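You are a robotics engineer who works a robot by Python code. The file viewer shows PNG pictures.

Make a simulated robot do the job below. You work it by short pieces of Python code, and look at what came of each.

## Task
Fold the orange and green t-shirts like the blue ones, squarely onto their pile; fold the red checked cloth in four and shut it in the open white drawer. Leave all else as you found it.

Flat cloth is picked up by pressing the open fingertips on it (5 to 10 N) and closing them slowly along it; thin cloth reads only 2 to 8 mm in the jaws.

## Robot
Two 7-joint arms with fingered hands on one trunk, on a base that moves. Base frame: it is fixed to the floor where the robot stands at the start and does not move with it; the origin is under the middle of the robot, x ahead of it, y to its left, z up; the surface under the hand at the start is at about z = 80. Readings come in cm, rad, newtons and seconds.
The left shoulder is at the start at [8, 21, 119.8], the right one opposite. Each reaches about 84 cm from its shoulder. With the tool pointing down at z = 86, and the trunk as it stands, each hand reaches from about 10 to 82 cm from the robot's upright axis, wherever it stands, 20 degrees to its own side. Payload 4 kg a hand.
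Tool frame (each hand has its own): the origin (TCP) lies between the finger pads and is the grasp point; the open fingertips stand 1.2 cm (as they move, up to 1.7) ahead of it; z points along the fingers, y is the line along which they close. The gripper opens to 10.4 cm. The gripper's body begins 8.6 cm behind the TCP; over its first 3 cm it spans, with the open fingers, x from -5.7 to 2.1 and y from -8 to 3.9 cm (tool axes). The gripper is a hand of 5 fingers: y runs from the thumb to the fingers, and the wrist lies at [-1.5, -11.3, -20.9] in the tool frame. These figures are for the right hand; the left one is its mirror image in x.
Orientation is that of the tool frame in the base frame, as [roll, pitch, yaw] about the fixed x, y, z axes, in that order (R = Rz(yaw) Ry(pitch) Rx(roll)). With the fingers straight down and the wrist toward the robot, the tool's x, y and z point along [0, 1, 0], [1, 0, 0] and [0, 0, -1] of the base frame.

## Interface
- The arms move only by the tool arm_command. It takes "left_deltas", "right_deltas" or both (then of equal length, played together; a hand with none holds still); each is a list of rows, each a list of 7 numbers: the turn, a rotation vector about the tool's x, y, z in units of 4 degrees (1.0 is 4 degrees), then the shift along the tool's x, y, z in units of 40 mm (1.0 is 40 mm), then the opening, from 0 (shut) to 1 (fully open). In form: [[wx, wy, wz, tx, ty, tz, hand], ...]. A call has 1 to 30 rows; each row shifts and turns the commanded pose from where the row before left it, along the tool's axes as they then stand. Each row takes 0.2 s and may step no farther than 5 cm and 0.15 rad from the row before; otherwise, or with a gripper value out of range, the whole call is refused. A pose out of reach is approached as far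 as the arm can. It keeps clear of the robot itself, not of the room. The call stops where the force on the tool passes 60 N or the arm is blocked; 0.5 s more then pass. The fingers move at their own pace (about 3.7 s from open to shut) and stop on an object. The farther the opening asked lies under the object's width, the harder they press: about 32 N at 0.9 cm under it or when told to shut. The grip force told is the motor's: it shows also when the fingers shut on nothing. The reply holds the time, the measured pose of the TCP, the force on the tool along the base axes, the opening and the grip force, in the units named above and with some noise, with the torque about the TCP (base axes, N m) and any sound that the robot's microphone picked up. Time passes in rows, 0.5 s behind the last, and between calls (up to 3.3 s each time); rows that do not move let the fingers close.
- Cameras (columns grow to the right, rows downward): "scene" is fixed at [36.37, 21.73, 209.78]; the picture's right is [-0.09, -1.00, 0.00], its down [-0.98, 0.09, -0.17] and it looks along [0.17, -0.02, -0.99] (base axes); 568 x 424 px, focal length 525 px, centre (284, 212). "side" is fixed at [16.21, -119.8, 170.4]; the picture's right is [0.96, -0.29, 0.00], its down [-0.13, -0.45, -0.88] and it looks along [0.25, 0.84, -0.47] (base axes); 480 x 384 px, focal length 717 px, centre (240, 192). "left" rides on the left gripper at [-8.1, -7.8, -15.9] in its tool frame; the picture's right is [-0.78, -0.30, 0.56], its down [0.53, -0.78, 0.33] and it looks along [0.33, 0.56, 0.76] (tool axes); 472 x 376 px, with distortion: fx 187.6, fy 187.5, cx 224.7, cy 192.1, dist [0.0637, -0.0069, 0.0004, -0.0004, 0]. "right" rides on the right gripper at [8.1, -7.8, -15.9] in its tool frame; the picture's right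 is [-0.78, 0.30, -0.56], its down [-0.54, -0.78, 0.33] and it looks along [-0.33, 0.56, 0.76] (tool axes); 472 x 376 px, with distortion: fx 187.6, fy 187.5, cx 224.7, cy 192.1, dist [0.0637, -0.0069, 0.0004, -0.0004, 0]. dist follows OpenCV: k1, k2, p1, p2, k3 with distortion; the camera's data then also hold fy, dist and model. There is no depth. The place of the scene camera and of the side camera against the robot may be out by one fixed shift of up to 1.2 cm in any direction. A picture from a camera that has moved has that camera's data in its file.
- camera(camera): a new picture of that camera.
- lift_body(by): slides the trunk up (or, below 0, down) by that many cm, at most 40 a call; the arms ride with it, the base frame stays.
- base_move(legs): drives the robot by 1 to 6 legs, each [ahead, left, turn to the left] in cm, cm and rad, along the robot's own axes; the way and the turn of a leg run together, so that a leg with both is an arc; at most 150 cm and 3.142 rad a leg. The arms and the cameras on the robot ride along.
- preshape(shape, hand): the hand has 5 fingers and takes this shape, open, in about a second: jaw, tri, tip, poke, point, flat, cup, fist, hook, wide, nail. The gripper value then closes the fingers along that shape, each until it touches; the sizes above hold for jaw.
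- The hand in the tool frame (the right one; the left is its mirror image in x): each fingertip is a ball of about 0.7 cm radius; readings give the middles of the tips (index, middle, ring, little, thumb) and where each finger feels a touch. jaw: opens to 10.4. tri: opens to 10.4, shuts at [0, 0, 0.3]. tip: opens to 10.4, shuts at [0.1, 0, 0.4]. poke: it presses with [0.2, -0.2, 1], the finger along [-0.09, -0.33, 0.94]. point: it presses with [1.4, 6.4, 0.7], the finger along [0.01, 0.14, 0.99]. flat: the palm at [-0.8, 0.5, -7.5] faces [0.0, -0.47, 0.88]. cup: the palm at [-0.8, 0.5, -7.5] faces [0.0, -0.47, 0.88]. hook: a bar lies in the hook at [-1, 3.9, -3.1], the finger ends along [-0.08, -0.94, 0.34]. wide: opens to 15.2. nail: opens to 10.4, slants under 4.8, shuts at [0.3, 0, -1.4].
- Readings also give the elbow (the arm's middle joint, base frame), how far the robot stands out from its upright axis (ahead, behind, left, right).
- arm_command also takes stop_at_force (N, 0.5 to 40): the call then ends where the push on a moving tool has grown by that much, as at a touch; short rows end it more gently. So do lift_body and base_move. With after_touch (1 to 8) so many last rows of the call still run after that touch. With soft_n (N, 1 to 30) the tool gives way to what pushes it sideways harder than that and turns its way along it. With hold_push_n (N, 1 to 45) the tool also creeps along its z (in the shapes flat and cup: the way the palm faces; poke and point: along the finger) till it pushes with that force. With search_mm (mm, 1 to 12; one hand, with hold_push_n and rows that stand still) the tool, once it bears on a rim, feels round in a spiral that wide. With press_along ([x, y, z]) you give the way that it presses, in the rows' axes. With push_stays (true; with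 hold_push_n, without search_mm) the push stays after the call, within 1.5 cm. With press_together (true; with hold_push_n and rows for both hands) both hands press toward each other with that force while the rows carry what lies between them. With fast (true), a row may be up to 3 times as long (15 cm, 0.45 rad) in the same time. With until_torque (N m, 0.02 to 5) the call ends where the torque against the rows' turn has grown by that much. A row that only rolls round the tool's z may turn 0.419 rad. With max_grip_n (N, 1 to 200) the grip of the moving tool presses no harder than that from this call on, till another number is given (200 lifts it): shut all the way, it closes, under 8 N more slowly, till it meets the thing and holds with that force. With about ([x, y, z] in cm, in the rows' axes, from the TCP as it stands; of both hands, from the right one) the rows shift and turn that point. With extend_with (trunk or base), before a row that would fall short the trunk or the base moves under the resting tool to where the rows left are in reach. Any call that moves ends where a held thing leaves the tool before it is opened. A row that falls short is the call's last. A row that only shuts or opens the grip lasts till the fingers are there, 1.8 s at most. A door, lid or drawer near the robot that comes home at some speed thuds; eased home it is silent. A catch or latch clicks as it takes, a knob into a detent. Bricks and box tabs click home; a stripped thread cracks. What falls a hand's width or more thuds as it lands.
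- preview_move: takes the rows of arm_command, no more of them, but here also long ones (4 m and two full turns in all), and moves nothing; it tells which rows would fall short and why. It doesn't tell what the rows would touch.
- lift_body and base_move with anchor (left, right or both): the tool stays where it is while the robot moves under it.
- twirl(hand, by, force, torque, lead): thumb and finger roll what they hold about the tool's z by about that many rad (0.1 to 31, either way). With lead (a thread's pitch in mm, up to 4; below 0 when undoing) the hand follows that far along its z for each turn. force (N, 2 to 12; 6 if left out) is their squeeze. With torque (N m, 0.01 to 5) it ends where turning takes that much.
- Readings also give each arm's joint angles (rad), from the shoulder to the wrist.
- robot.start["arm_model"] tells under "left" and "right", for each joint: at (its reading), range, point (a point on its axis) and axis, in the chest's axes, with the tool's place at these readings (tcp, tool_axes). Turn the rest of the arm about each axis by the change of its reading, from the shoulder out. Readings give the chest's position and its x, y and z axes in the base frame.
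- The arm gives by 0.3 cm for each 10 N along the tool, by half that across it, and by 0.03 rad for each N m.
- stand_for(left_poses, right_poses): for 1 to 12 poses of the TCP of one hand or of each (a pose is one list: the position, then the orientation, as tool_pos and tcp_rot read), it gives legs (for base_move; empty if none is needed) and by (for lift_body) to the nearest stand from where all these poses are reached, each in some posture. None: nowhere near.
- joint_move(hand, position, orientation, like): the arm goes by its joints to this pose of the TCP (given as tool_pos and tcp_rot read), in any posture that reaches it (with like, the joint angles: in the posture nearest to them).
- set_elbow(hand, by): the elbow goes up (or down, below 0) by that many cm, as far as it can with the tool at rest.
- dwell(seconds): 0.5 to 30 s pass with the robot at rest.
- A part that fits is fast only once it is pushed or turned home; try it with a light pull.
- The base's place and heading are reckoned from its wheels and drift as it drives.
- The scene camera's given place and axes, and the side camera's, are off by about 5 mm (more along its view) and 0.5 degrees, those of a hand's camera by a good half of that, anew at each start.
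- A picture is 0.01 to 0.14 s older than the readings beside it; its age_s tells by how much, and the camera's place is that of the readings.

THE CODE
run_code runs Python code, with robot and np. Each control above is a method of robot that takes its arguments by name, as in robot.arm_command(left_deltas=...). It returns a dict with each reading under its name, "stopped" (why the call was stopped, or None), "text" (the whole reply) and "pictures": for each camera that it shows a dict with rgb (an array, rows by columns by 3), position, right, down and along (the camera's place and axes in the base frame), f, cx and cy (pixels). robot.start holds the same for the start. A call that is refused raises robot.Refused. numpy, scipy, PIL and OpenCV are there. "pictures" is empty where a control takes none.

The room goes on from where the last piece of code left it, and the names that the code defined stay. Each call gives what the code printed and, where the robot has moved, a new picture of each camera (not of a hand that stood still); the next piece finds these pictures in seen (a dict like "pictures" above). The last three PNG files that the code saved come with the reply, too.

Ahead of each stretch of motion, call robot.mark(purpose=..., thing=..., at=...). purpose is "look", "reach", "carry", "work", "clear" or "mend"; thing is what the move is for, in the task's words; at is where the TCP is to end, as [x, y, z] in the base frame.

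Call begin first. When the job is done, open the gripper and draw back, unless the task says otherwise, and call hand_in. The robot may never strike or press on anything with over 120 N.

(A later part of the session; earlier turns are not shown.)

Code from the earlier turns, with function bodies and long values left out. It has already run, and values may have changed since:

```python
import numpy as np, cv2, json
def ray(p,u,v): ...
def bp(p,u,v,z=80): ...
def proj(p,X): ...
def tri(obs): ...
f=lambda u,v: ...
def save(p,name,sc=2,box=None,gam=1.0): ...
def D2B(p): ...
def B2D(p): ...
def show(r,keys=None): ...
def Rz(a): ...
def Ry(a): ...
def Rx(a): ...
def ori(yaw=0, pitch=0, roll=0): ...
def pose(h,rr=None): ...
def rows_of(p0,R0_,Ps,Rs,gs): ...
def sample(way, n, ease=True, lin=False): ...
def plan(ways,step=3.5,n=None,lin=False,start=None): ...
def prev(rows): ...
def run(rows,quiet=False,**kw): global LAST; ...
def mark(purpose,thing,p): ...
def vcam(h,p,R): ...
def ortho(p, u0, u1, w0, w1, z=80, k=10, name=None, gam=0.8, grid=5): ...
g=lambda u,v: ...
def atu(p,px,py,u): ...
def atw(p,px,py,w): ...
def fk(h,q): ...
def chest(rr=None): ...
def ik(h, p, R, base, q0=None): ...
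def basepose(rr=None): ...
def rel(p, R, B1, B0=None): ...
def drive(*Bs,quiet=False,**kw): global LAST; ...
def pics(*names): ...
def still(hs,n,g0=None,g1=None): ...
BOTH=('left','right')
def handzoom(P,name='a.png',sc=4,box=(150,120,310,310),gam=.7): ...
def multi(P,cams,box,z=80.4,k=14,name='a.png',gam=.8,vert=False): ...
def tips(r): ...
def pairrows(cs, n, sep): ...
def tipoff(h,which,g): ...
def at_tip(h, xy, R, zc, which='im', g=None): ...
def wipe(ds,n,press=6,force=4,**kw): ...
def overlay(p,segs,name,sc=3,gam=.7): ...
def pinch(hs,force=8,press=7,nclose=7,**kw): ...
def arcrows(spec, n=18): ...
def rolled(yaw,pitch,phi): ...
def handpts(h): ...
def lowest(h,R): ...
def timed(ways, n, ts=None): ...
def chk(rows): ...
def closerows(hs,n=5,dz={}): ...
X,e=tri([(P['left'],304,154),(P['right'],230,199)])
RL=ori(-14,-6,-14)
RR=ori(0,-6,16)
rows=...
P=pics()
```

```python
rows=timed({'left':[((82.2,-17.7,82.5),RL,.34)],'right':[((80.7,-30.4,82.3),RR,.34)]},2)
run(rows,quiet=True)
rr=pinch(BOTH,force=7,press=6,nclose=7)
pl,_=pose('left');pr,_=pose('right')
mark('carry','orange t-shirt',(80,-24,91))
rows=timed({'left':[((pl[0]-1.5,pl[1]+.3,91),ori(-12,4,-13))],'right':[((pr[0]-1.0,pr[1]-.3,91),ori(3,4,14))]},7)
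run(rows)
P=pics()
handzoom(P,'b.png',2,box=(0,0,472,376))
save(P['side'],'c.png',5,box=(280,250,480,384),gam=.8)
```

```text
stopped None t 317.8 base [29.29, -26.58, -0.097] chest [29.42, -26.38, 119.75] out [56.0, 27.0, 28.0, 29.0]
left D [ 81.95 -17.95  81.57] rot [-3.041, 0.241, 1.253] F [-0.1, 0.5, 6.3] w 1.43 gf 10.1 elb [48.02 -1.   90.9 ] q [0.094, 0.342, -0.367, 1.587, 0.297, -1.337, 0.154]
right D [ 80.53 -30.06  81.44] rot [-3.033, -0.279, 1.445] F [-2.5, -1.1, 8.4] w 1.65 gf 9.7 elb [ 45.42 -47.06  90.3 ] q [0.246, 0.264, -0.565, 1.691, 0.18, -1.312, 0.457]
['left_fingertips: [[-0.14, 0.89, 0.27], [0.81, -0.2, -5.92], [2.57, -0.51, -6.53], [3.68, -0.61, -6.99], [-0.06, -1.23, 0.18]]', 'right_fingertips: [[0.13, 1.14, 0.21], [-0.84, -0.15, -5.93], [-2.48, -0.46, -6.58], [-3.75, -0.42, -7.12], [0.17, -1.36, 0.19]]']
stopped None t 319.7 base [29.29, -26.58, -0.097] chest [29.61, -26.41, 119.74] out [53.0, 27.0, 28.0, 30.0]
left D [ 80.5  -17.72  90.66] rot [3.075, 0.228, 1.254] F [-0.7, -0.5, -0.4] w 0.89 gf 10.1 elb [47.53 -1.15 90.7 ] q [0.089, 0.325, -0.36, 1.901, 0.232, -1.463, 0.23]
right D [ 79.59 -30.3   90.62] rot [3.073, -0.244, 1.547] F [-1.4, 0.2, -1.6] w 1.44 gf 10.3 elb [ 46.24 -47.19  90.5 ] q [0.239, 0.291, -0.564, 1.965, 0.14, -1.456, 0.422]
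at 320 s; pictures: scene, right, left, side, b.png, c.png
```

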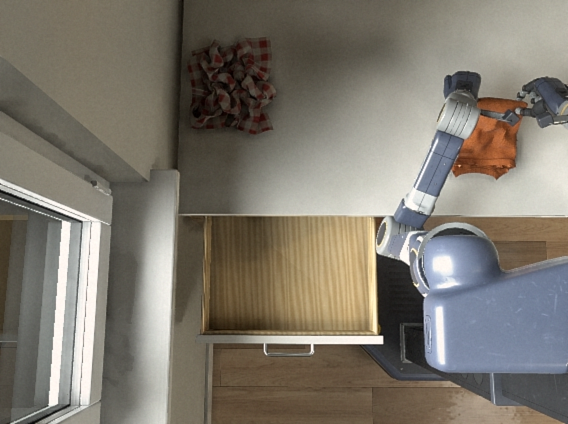

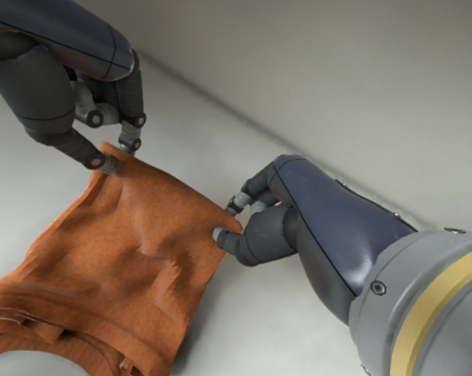

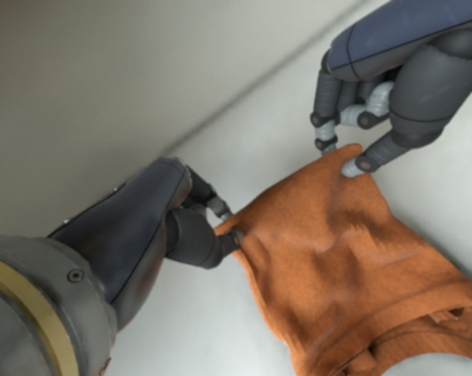

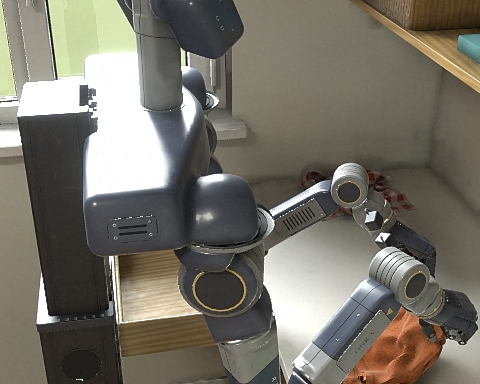

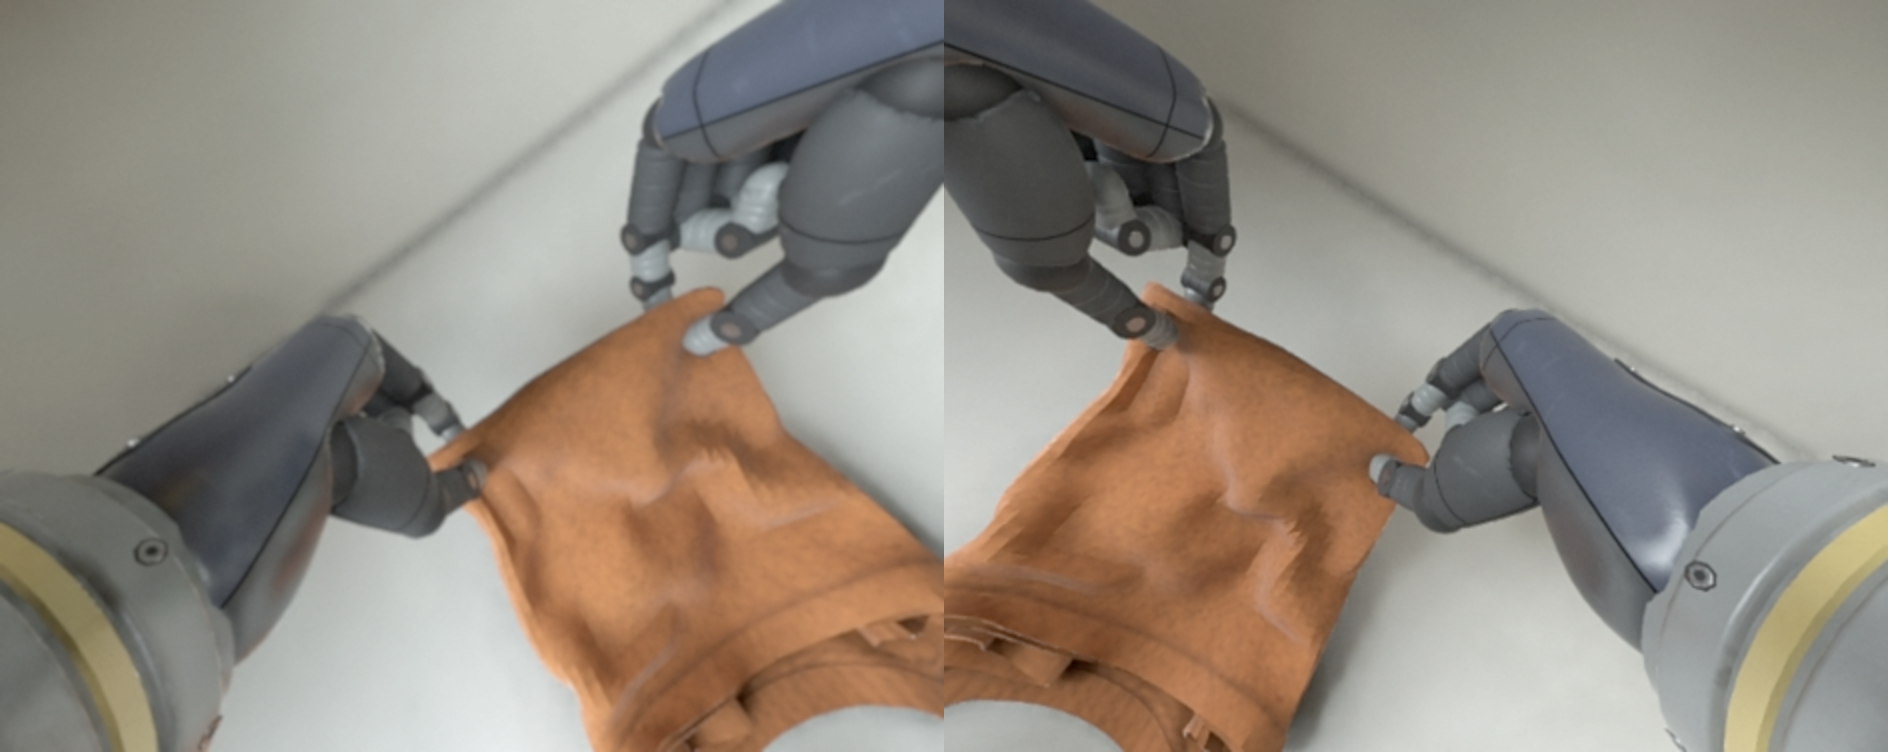

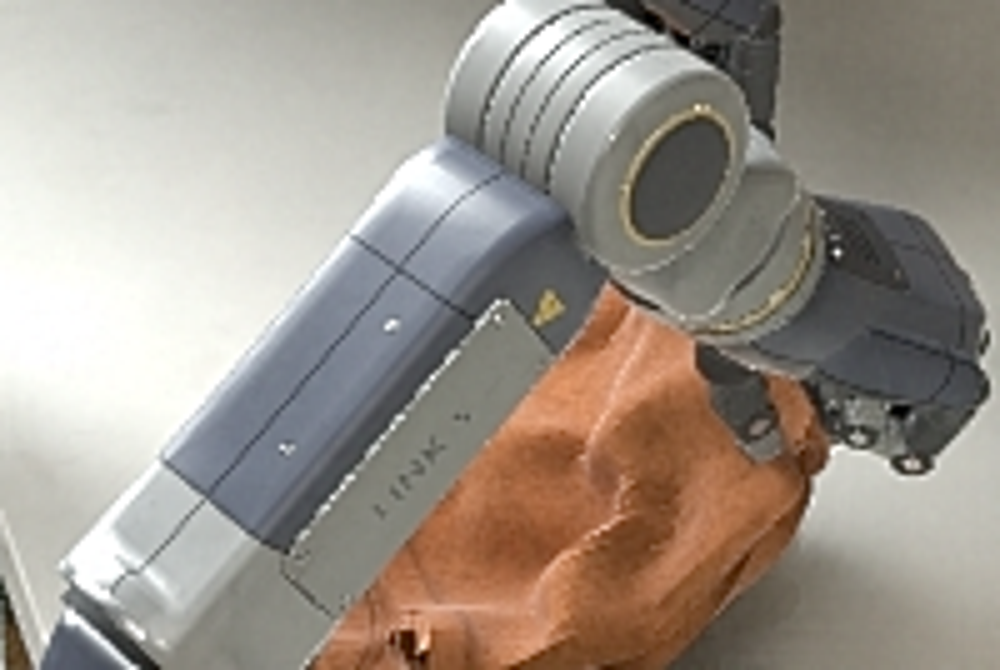

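```python
for B in [(29.5,-93.7,0,119.8),(29.5,-93.7,0,114)]:
    print(B)
    for p,R in [((111,-100,106),ori(8,40,10)),((110,-100,103),ori(8,45,10)),((100,-100,95),ori(8,50,8)),((93,-100,86),ori(8,55,8))]:
        q,e,pts=ik('right',p,R,B,q0=[0.1,0.9,-.6,.9,0.5,-.6,0.1]);print('  ',p,round(e,2),np.round(q,2),np.round(pts[3],1),np.round(pts[5],1))
rows=timed({'left':[((80,-17.4,101),ori(-9,18,-11)),((90,-17.2,110),ori(-8,36,-9))],'right':[((79.6,-30.2,101),ori(5,18,11)),((90,-30.0,110),ori(8,36,9))]},13,ts=[.42,1])
chk(rows);prev(rows);run(rows)
P=pics()
handzoom(P,'b.png',2,box=(0,0,472,376))
save(P['side'],'c.png',4,box=(280,150,480,384),gam=.8)
save(P['scene'],'a.png',4,box=(380,0,568,230),gam=.8)
```

```text
(29.5, -93.7, 0, 119.8)
   (111, -100, 106) 0.0 [ 0.07  1.11 -0.51  0.81  0.42 -0.48  0.19] [  63.2 -117.6  104.9] [  90.1 -108.1  114.3]
   (110, -100, 103) 0.0 [ 0.07  0.97 -0.47  0.87  0.35 -0.34  0.16] [  61.  -117.3  101.5] [  88.5 -108.2  109.4]
   (100, -100, 95) 0.0 [-0.    0.49 -0.26  1.27  0.09 -0.22  0.12] [  49.6 -115.3   92.4] [  77.8 -107.6   99.5]
   (93, -100, 86) 0.0 [ 0.16  0.22 -0.48  1.25  0.35  0.17 -0.17] [  41.8 -116.4   90.1] [  70.5 -107.6   88.5]
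(29.5, -93.7, 0, 114)
   (111, -100, 106) 0.0 [ 0.07  1.21 -0.51  0.83  0.44 -0.59  0.21] [  64.6 -117.7  101.7] [  90.1 -108.1  114.3]
   (110, -100, 103) 0.0 [ 0.08  1.06 -0.48  0.93  0.35 -0.47  0.21] [  62.4 -117.7   97.8] [  88.5 -108.2  109.4]
   (100, -100, 95) 0.0 [ 0.06  0.56 -0.35  1.38  0.05 -0.39  0.23] [  51.6 -116.2   87.6] [  77.8 -107.6   99.5]
   (93, -100, 86) 0.01 [-0.05  0.21 -0.19  1.44  0.2  -0.03 -0.08] [  41.7 -114.9   84.3] [  70.5 -107.6   88.5]
left 13 max rot 0.051164878356081 max step 2.4123997867268603
right 13 max rot 0.05035985461400486 max step 2.463291614954926
every row is in reach
left fingertips at the last pose, as now bent (base frame): [[88.8, -26.1, 110.2], [84.9, -23.2, 114.5], [84.9, -21.4, 114.6], [84.9, -20.1, 114.9], [87.1, -25.6, 109.2]]
right fingertips at the last pose, as now bent (base frame): [[87.7, -38.4, 110.4], [83.2, -40.4, 114.5], [82.8, -42.2, 114.7], [82.7, -43.5, 114.9], [85.8, -38.4, 109.2]]
stopped None t 322.8 base [29.29, -26.58, -0.097] chest [29.67, -26.41, 119.81] out [60.0, 27.0, 28.0, 31.0]
left D [ 89.97 -17.12 110.07] rot [2.507, 0.128, 1.241] F [-1.8, -1.3, -1.4] w 0.87 gf 10.0 elb [55.87 -1.15 94.5 ] q [0.044, 0.628, -0.33, 1.951, 0.098, -1.258, 0.276]
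right D [ 89.96 -29.98 109.99] rot [2.505, -0.13, 1.704] F [-1.2, 1.0, -0.5] w 1.44 gf 10.1 elb [ 56.34 -48.82  95.2 ] q [0.192, 0.667, -0.52, 1.95, 0.129, -1.239, 0.382]
at 323 s; pictures: scene, right, left, side, b.png, c.png, a.png
```

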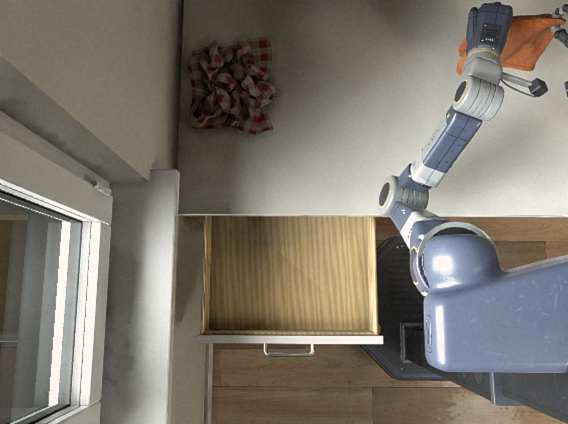

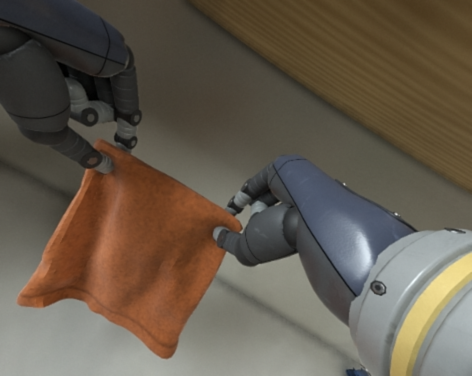

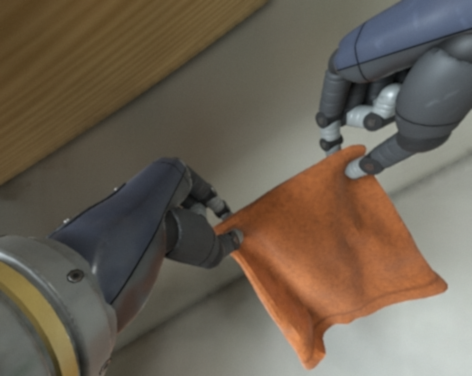

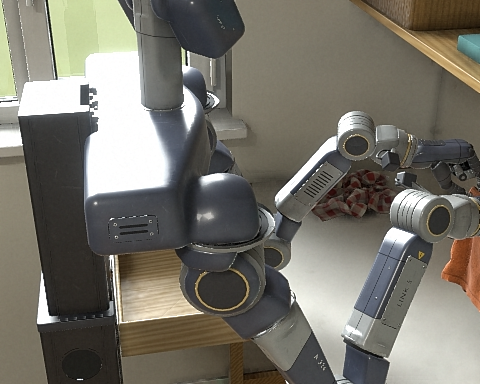

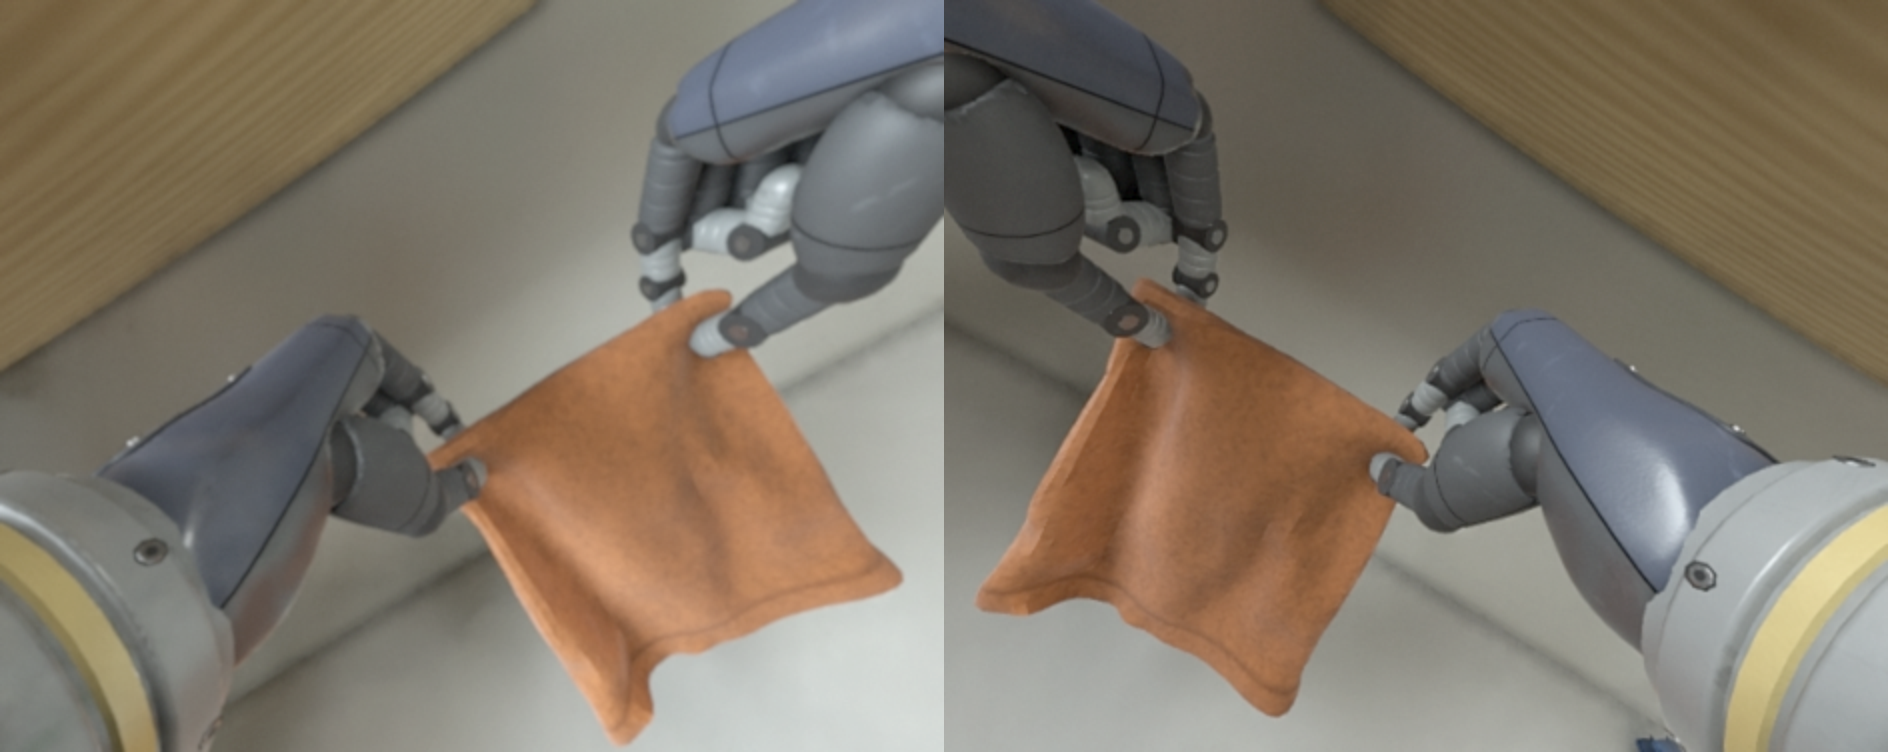

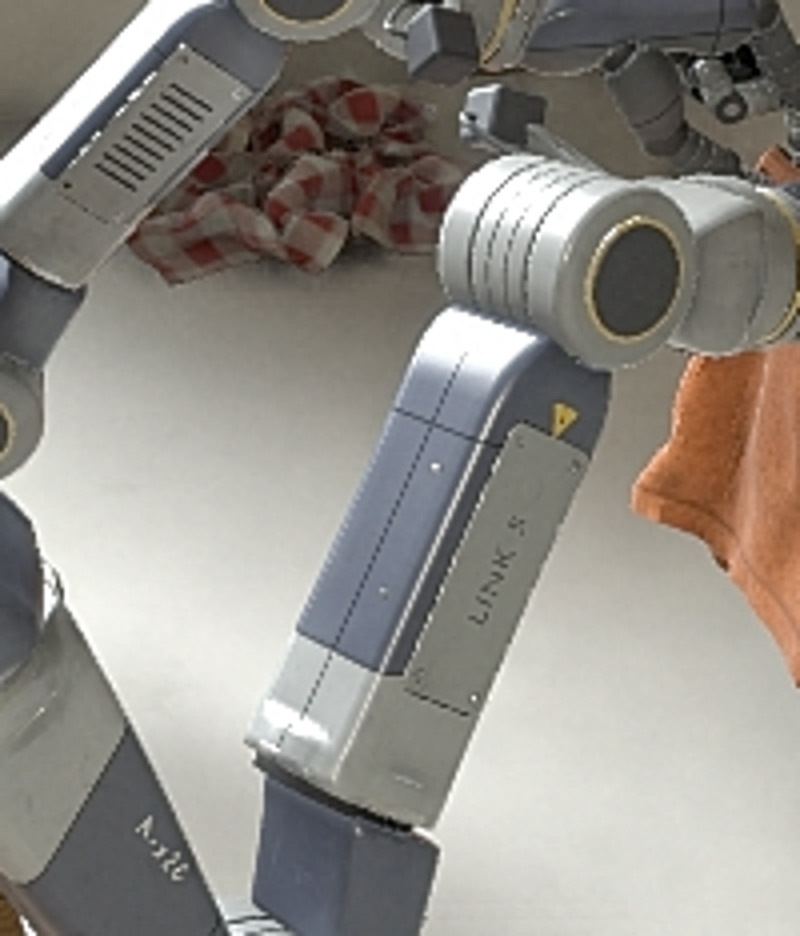

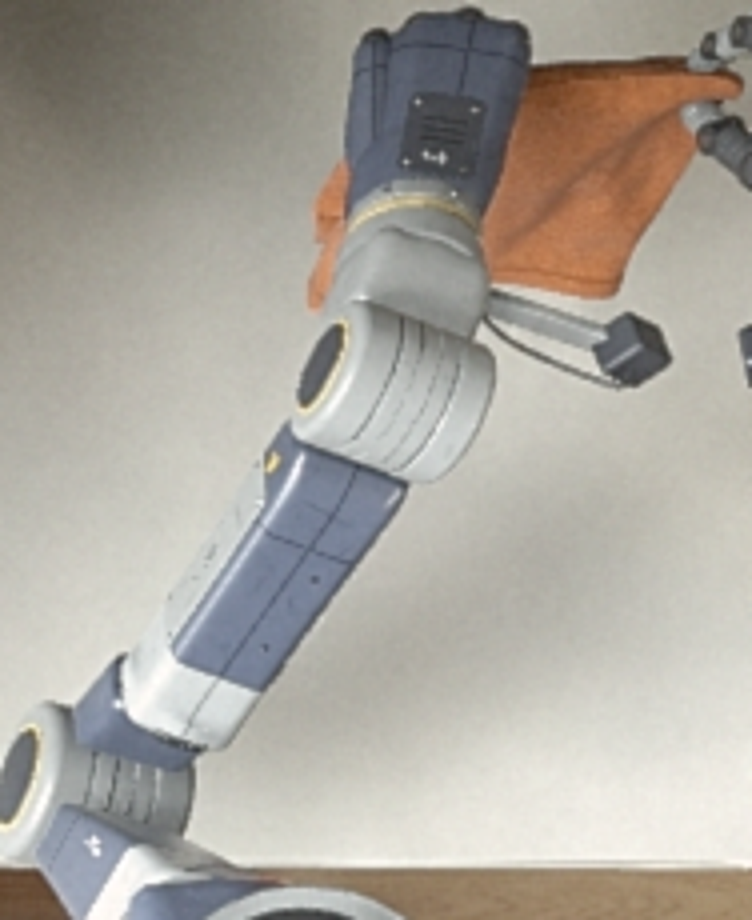

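```python
for nm,a,b in(('L hem',(310,371),(17,301.5)),('R hem',(451,288.5),(167,357.5)),('L valley',(333,329),(85,297))):
    X,e=tri([(P['left'],*a),(P['right'],*b)]);print(nm,B2D(X),e)
mark('carry','orange t-shirt',(88,-72,110))
drive((29.8,-72,0));
P=pics()
handzoom(P,'b.png',2,box=(0,0,472,376))
multi(P,['left','right'],(75,120,-112,-70),z=83,k=16,name='a.png')
```

```text
L hem [ 86.39 -16.33  92.42] [array([-1.8, -4.7]), array([-4.7,  3.7])]
R hem [ 86.77 -32.73  93.84] [array([-4.5, -4.6]), array([-2.7,  4.8])]
L valley [ 89.04 -20.97  92.37] [array([-3. , -6.8]), array([-5.9,  5.3])]
stopped None t 326.7 base [22.71, -74.04, -0.095] chest [22.98, -73.97, 119.82] out [60.0, 27.0, 28.0, 31.0]
left D [ 87.84 -65.09 110.05] rot [2.507, 0.128, 1.241] F [-1.9, -1.3, -1.1] w 0.87 gf 10.2 elb [ 53.75 -49.07  94.4 ] q [0.044, 0.628, -0.33, 1.951, 0.098, -1.258, 0.276]
right D [ 87.91 -77.96 109.98] rot [2.507, -0.127, 1.704] F [0.2, 0.7, -0.9] w 1.44 gf 9.8 elb [ 54.32 -96.74  95.2 ] q [0.192, 0.67, -0.522, 1.948, 0.129, -1.243, 0.38]
base D [ 29.7  -71.52   0.06]
at 327 s; pictures: scene, right, left, side, b.png, a.png
```

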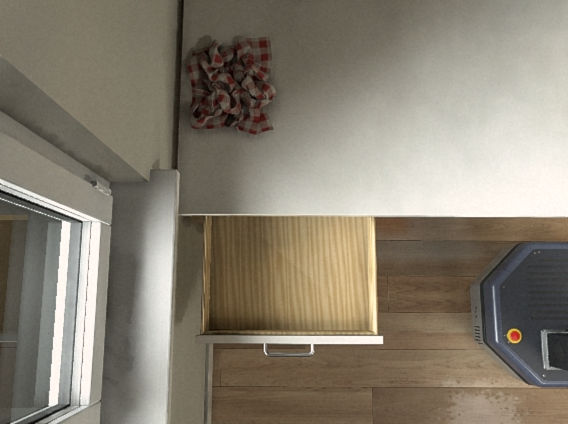

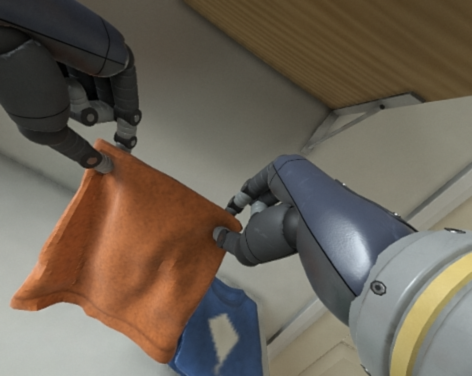

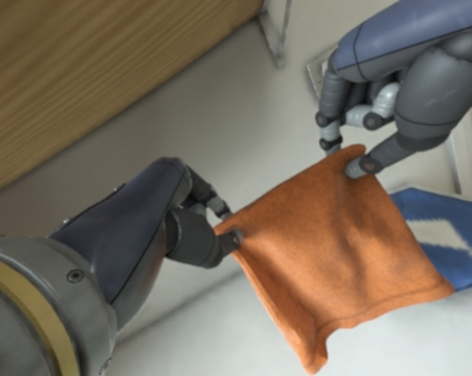

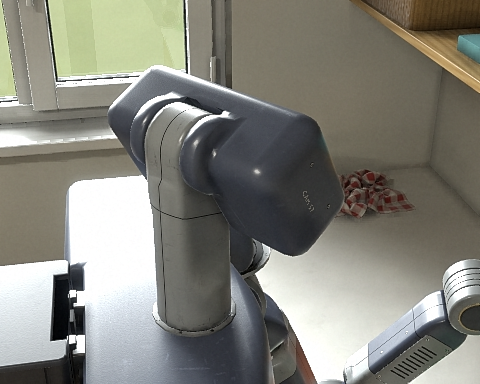

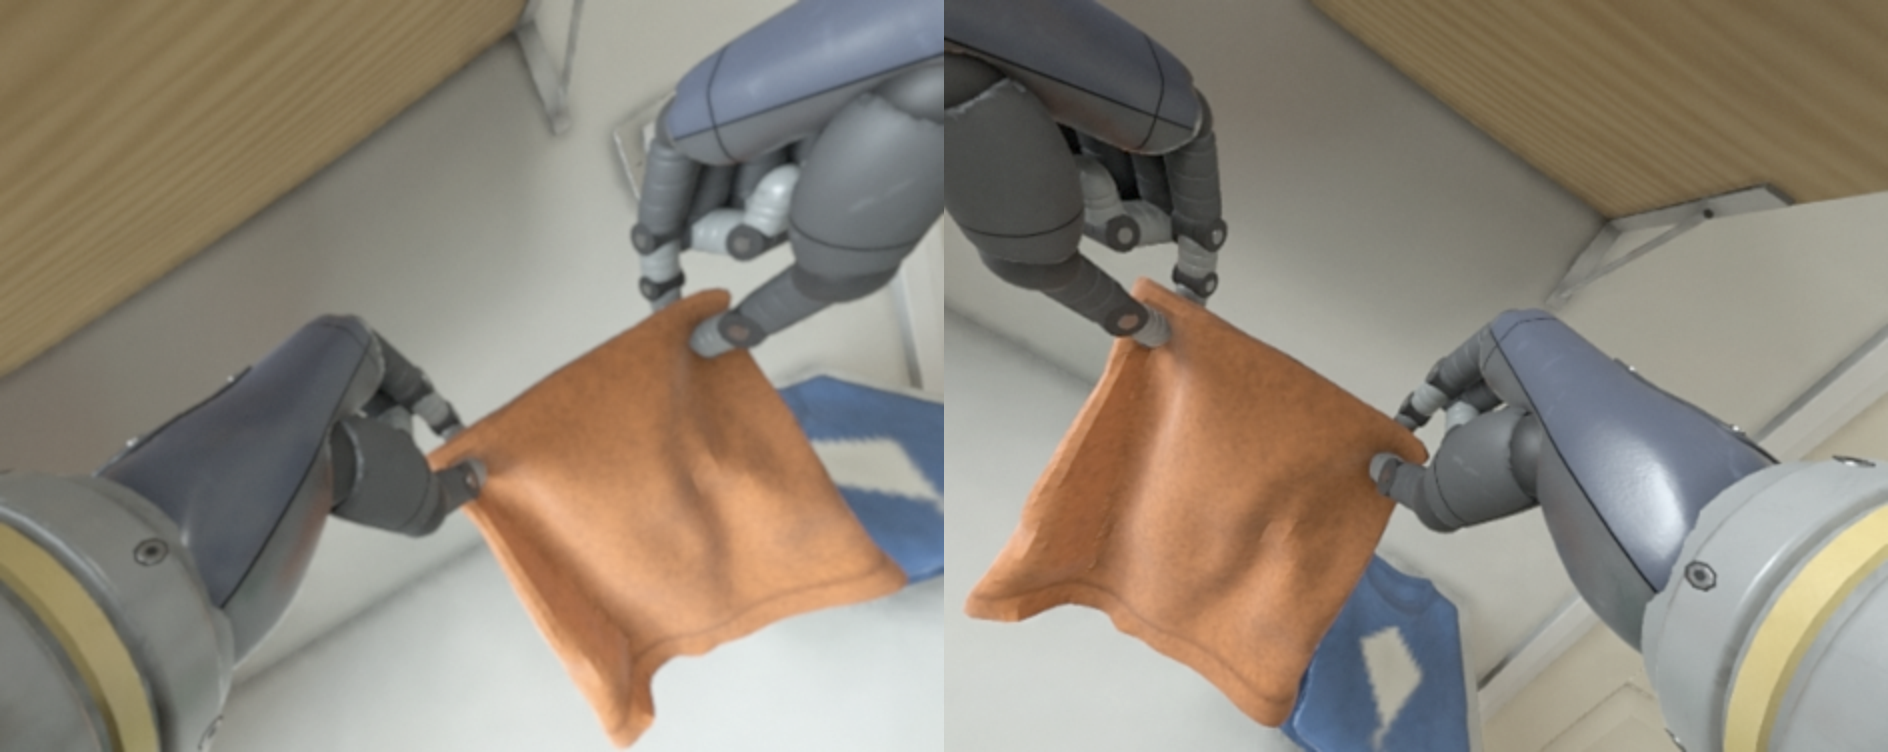

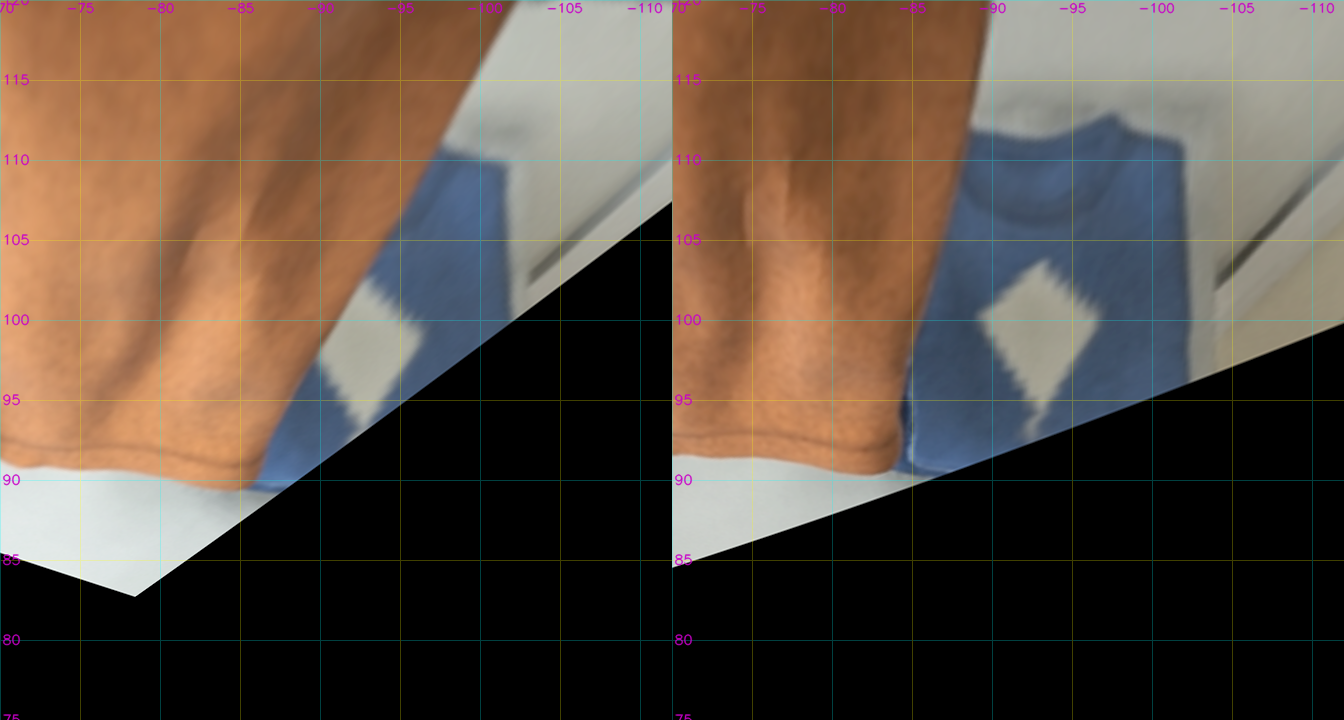

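```python
PA=P
print('switch',atu(P['left'],307,67,116.5),atu(P['left'],322,100,116.5),atu(P['left'],335,47,116.5))
X,e=tri([(P['left'],280,64),(P['right'],306,150)]);print('bracket foot',B2D(X),e,atu(P['left'],280,64,117),atu(P['right'],306,150,117))
mark('carry','orange t-shirt',(88,-93.2,110))
drive((29.7,-93.2,0));
P=pics()
handzoom(P,'b.png',2,box=(0,0,472,376))
multi(P,['left','right'],(75,120,-112,-70),z=83,k=16,name='a.png')
```

```text
switch [116.5  -93.76 117.73] [116.5  -94.41 110.02] [ 116.5  -100.15  117.86]
bracket foot [115.06 -88.37 121.66] [array([-0.5, -2.7]), array([-1.8,  1.6])] [117.   -89.15 121.28] [117.   -89.07 122.26]
stopped None t 329.2 base [20.86, -95.31, -0.099] chest [20.89, -95.6, 119.81] out [60.0, 27.0, 28.0, 32.0]
left D [ 87.84 -86.82 110.05] rot [2.507, 0.127, 1.242] F [-1.5, -1.7, -0.9] w 0.87 gf 10.1 elb [ 53.73 -70.78  94.4 ] q [0.044, 0.628, -0.33, 1.951, 0.098, -1.258, 0.276]
right D [ 87.89 -99.71 109.98] rot [2.507, -0.127, 1.704] F [-0.9, 0.5, -0.2] w 1.44 gf 9.9 elb [  54.3  -118.44   95.21] q [0.194, 0.67, -0.52, 1.948, 0.129, -1.243, 0.38]
base D [ 29.9  -92.87  -0.17]
at 330 s; pictures: scene, right, left, side, b.png, a.png
```

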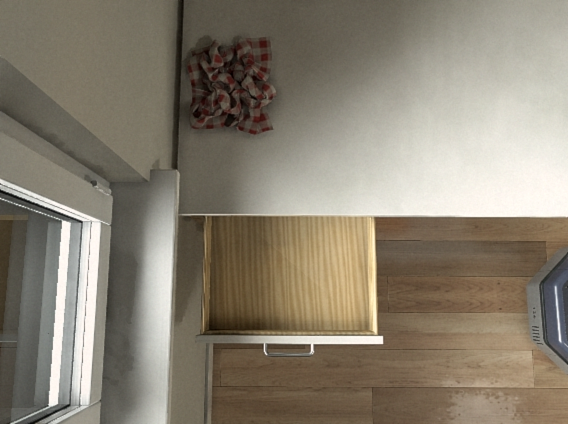

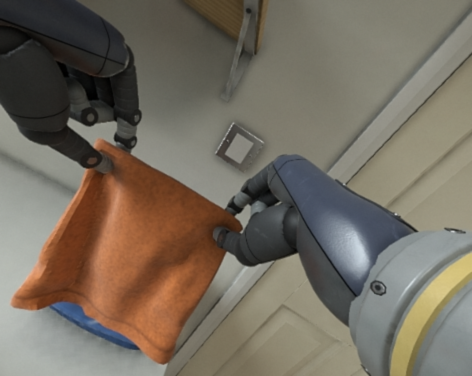

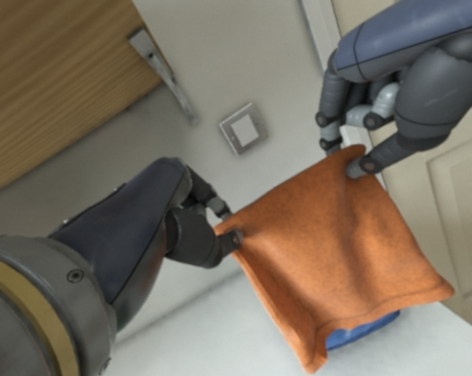

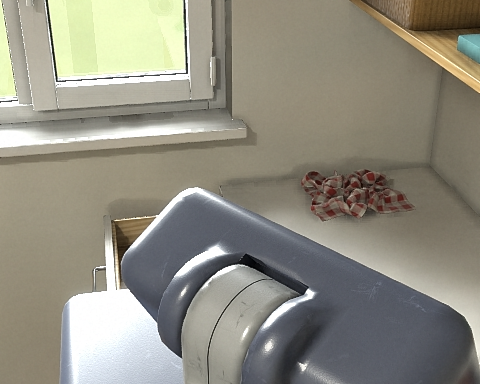

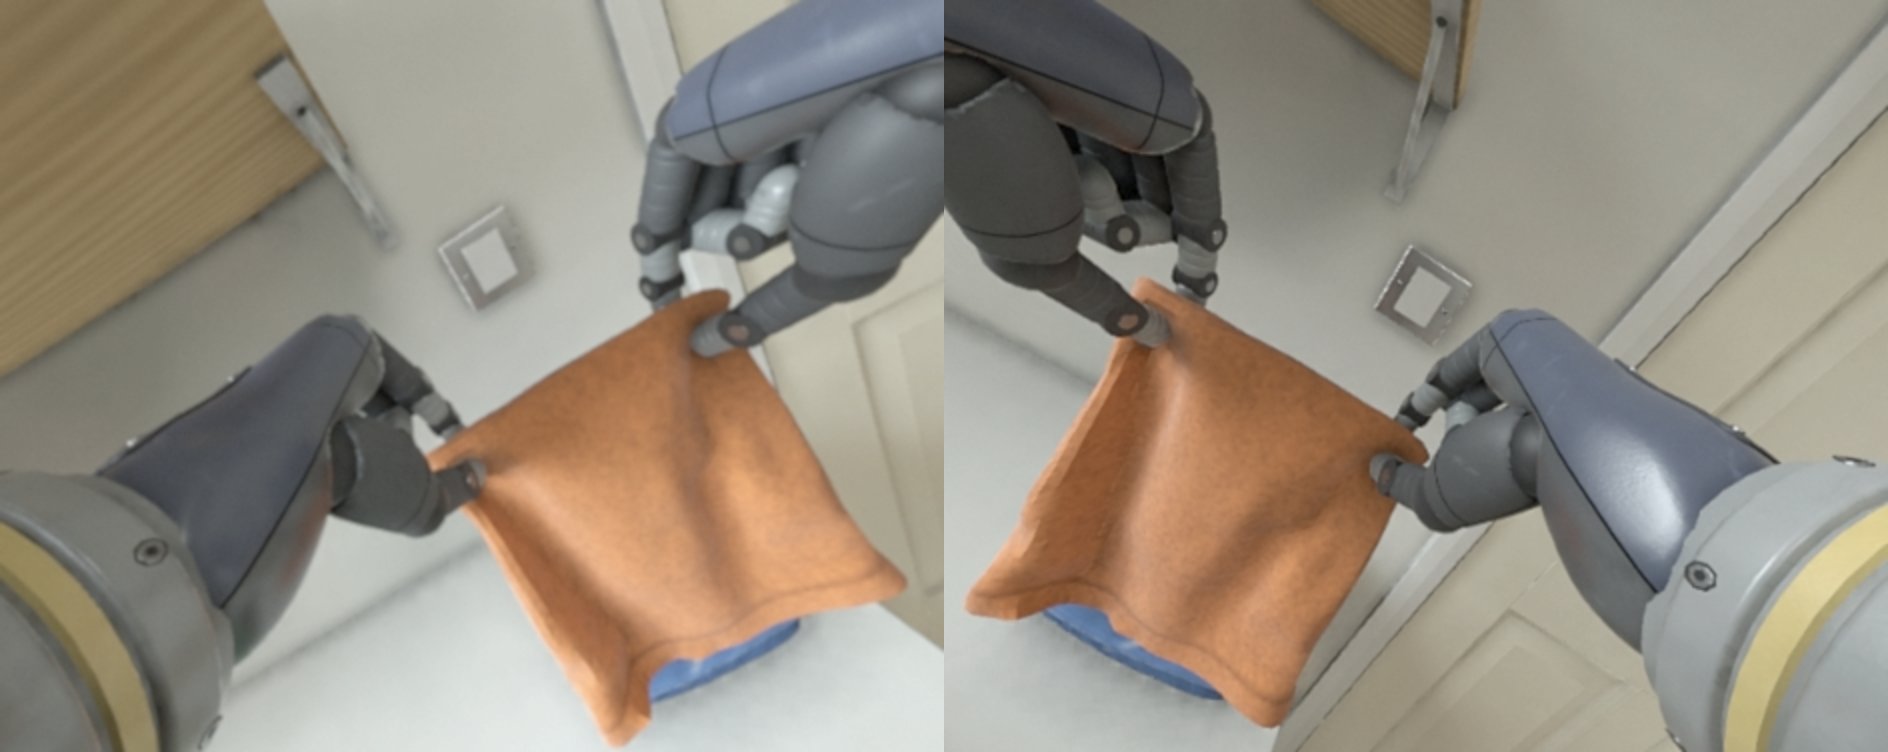

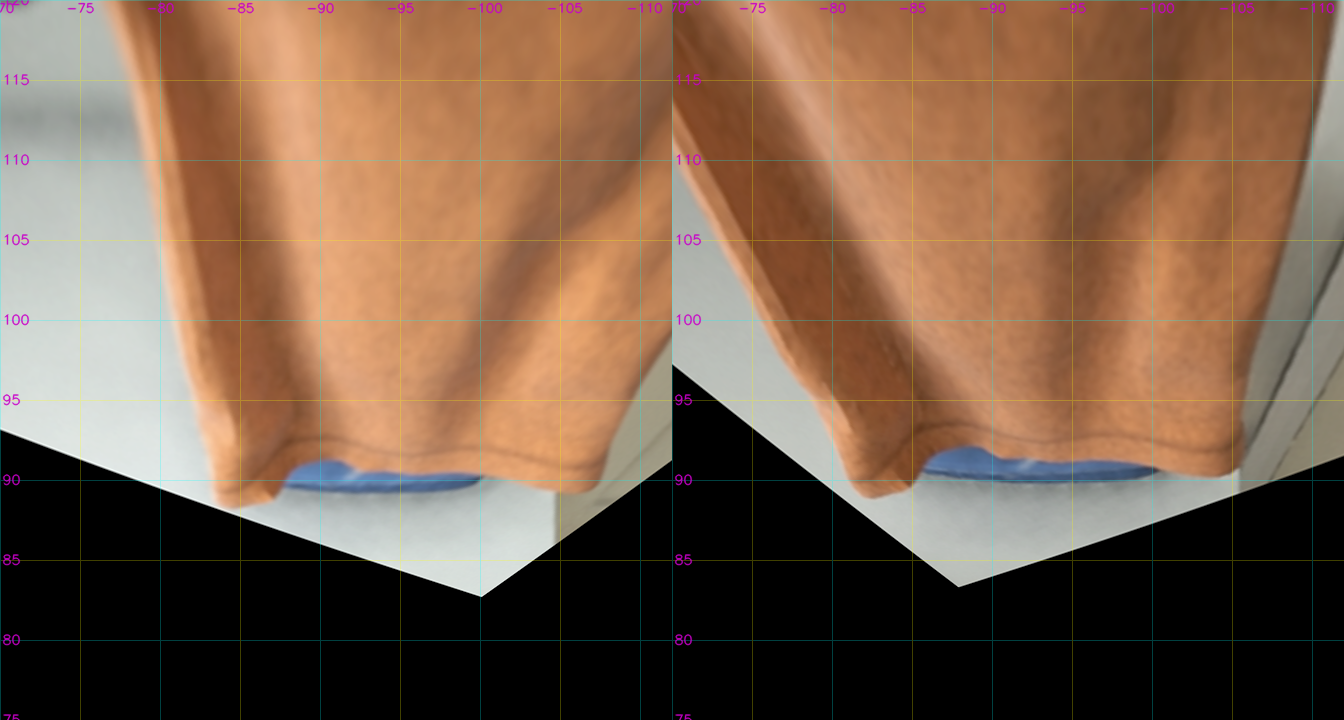

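```python
X,e=tri([(PA['left'],307,67),(P['left'],219,124),(P['right'],233,122)]);print('switch corner',B2D(X),e)
RL=ori(-7,42,-8);RR=ori(7,42,8)
mark('carry','orange t-shirt',(112.3,-93.2,105.3))
rows=timed({'left':[((101,-86.7,107.2),ori(-7,40,-8)),((112.3,-86.7,105.3),RL)],'right':[((101,-99.7,107.2),ori(7,40,8)),((112.3,-99.7,105.3),RR)]},13,ts=[.5,1])
chk(rows);prev(rows)
```

```text
switch corner [115.63 -93.3  118.21] [array([-0.6, -2.3]), array([-0.3,  0. ]), array([-1.1,  2. ])]
left 13 max rot 0.012724896510209773 max step 2.3612874586628596
right 13 max rot 0.01251293618805593 max step 2.3454315739514273
every row is in reach
left fingertips at the last pose, as now bent (base frame): [[104.3, -97.4, 105.6], [99.9, -94.6, 109.4], [99.9, -92.7, 109.5], [99.8, -91.4, 109.8], [102.8, -97.0, 104.5]]
right fingertips at the last pose, as now bent (base frame): [[103.2, -109.8, 105.9], [98.3, -111.7, 109.5], [97.8, -113.5, 109.7], [97.6, -114.7, 109.9], [101.5, -109.8, 104.5]]
at 330 s; pictures: scene, side
```

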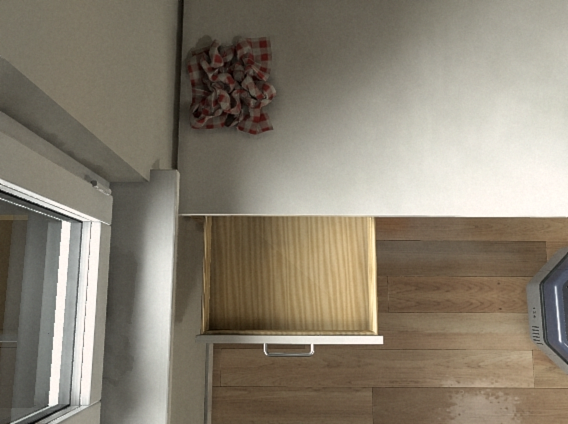

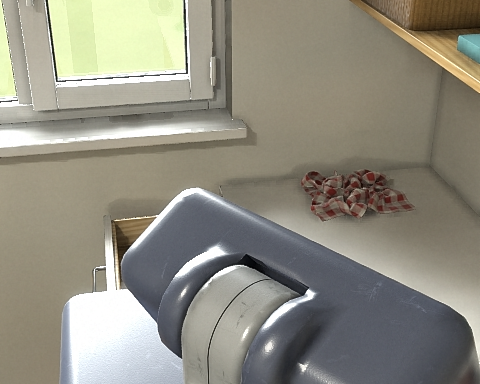

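```python
run(rows)
P=pics()
handzoom(P,'b.png',2,box=(0,0,472,376))
multi(P,['left','right'],(85,120,-112,-74),z=83,k=16,name='a.png')
```

```text
stopped None t 333.0 base [20.86, -95.31, -0.097] chest [21.04, -95.52, 119.86] out [85.0, 27.0, 28.0, 30.0]
left D [112.38 -86.59 105.35] rot [2.405, 0.105, 1.261] F [-1.6, -0.9, -1.1] w 0.87 gf 10.4 elb [ 63.   -72.09 103.6 ] q [-0.021, 1.065, -0.302, 0.798, 0.244, -0.445, 0.134]
right D [112.33 -99.61 105.33] rot [2.405, -0.106, 1.695] F [-1.1, 1.1, -1.2] w 1.44 gf 10.0 elb [  63.34 -116.26  104.5 ] q [0.047, 1.093, -0.499, 0.792, 0.284, -0.424, 0.272]
at 334 s; pictures: scene, right, left, side, b.png, a.png
```

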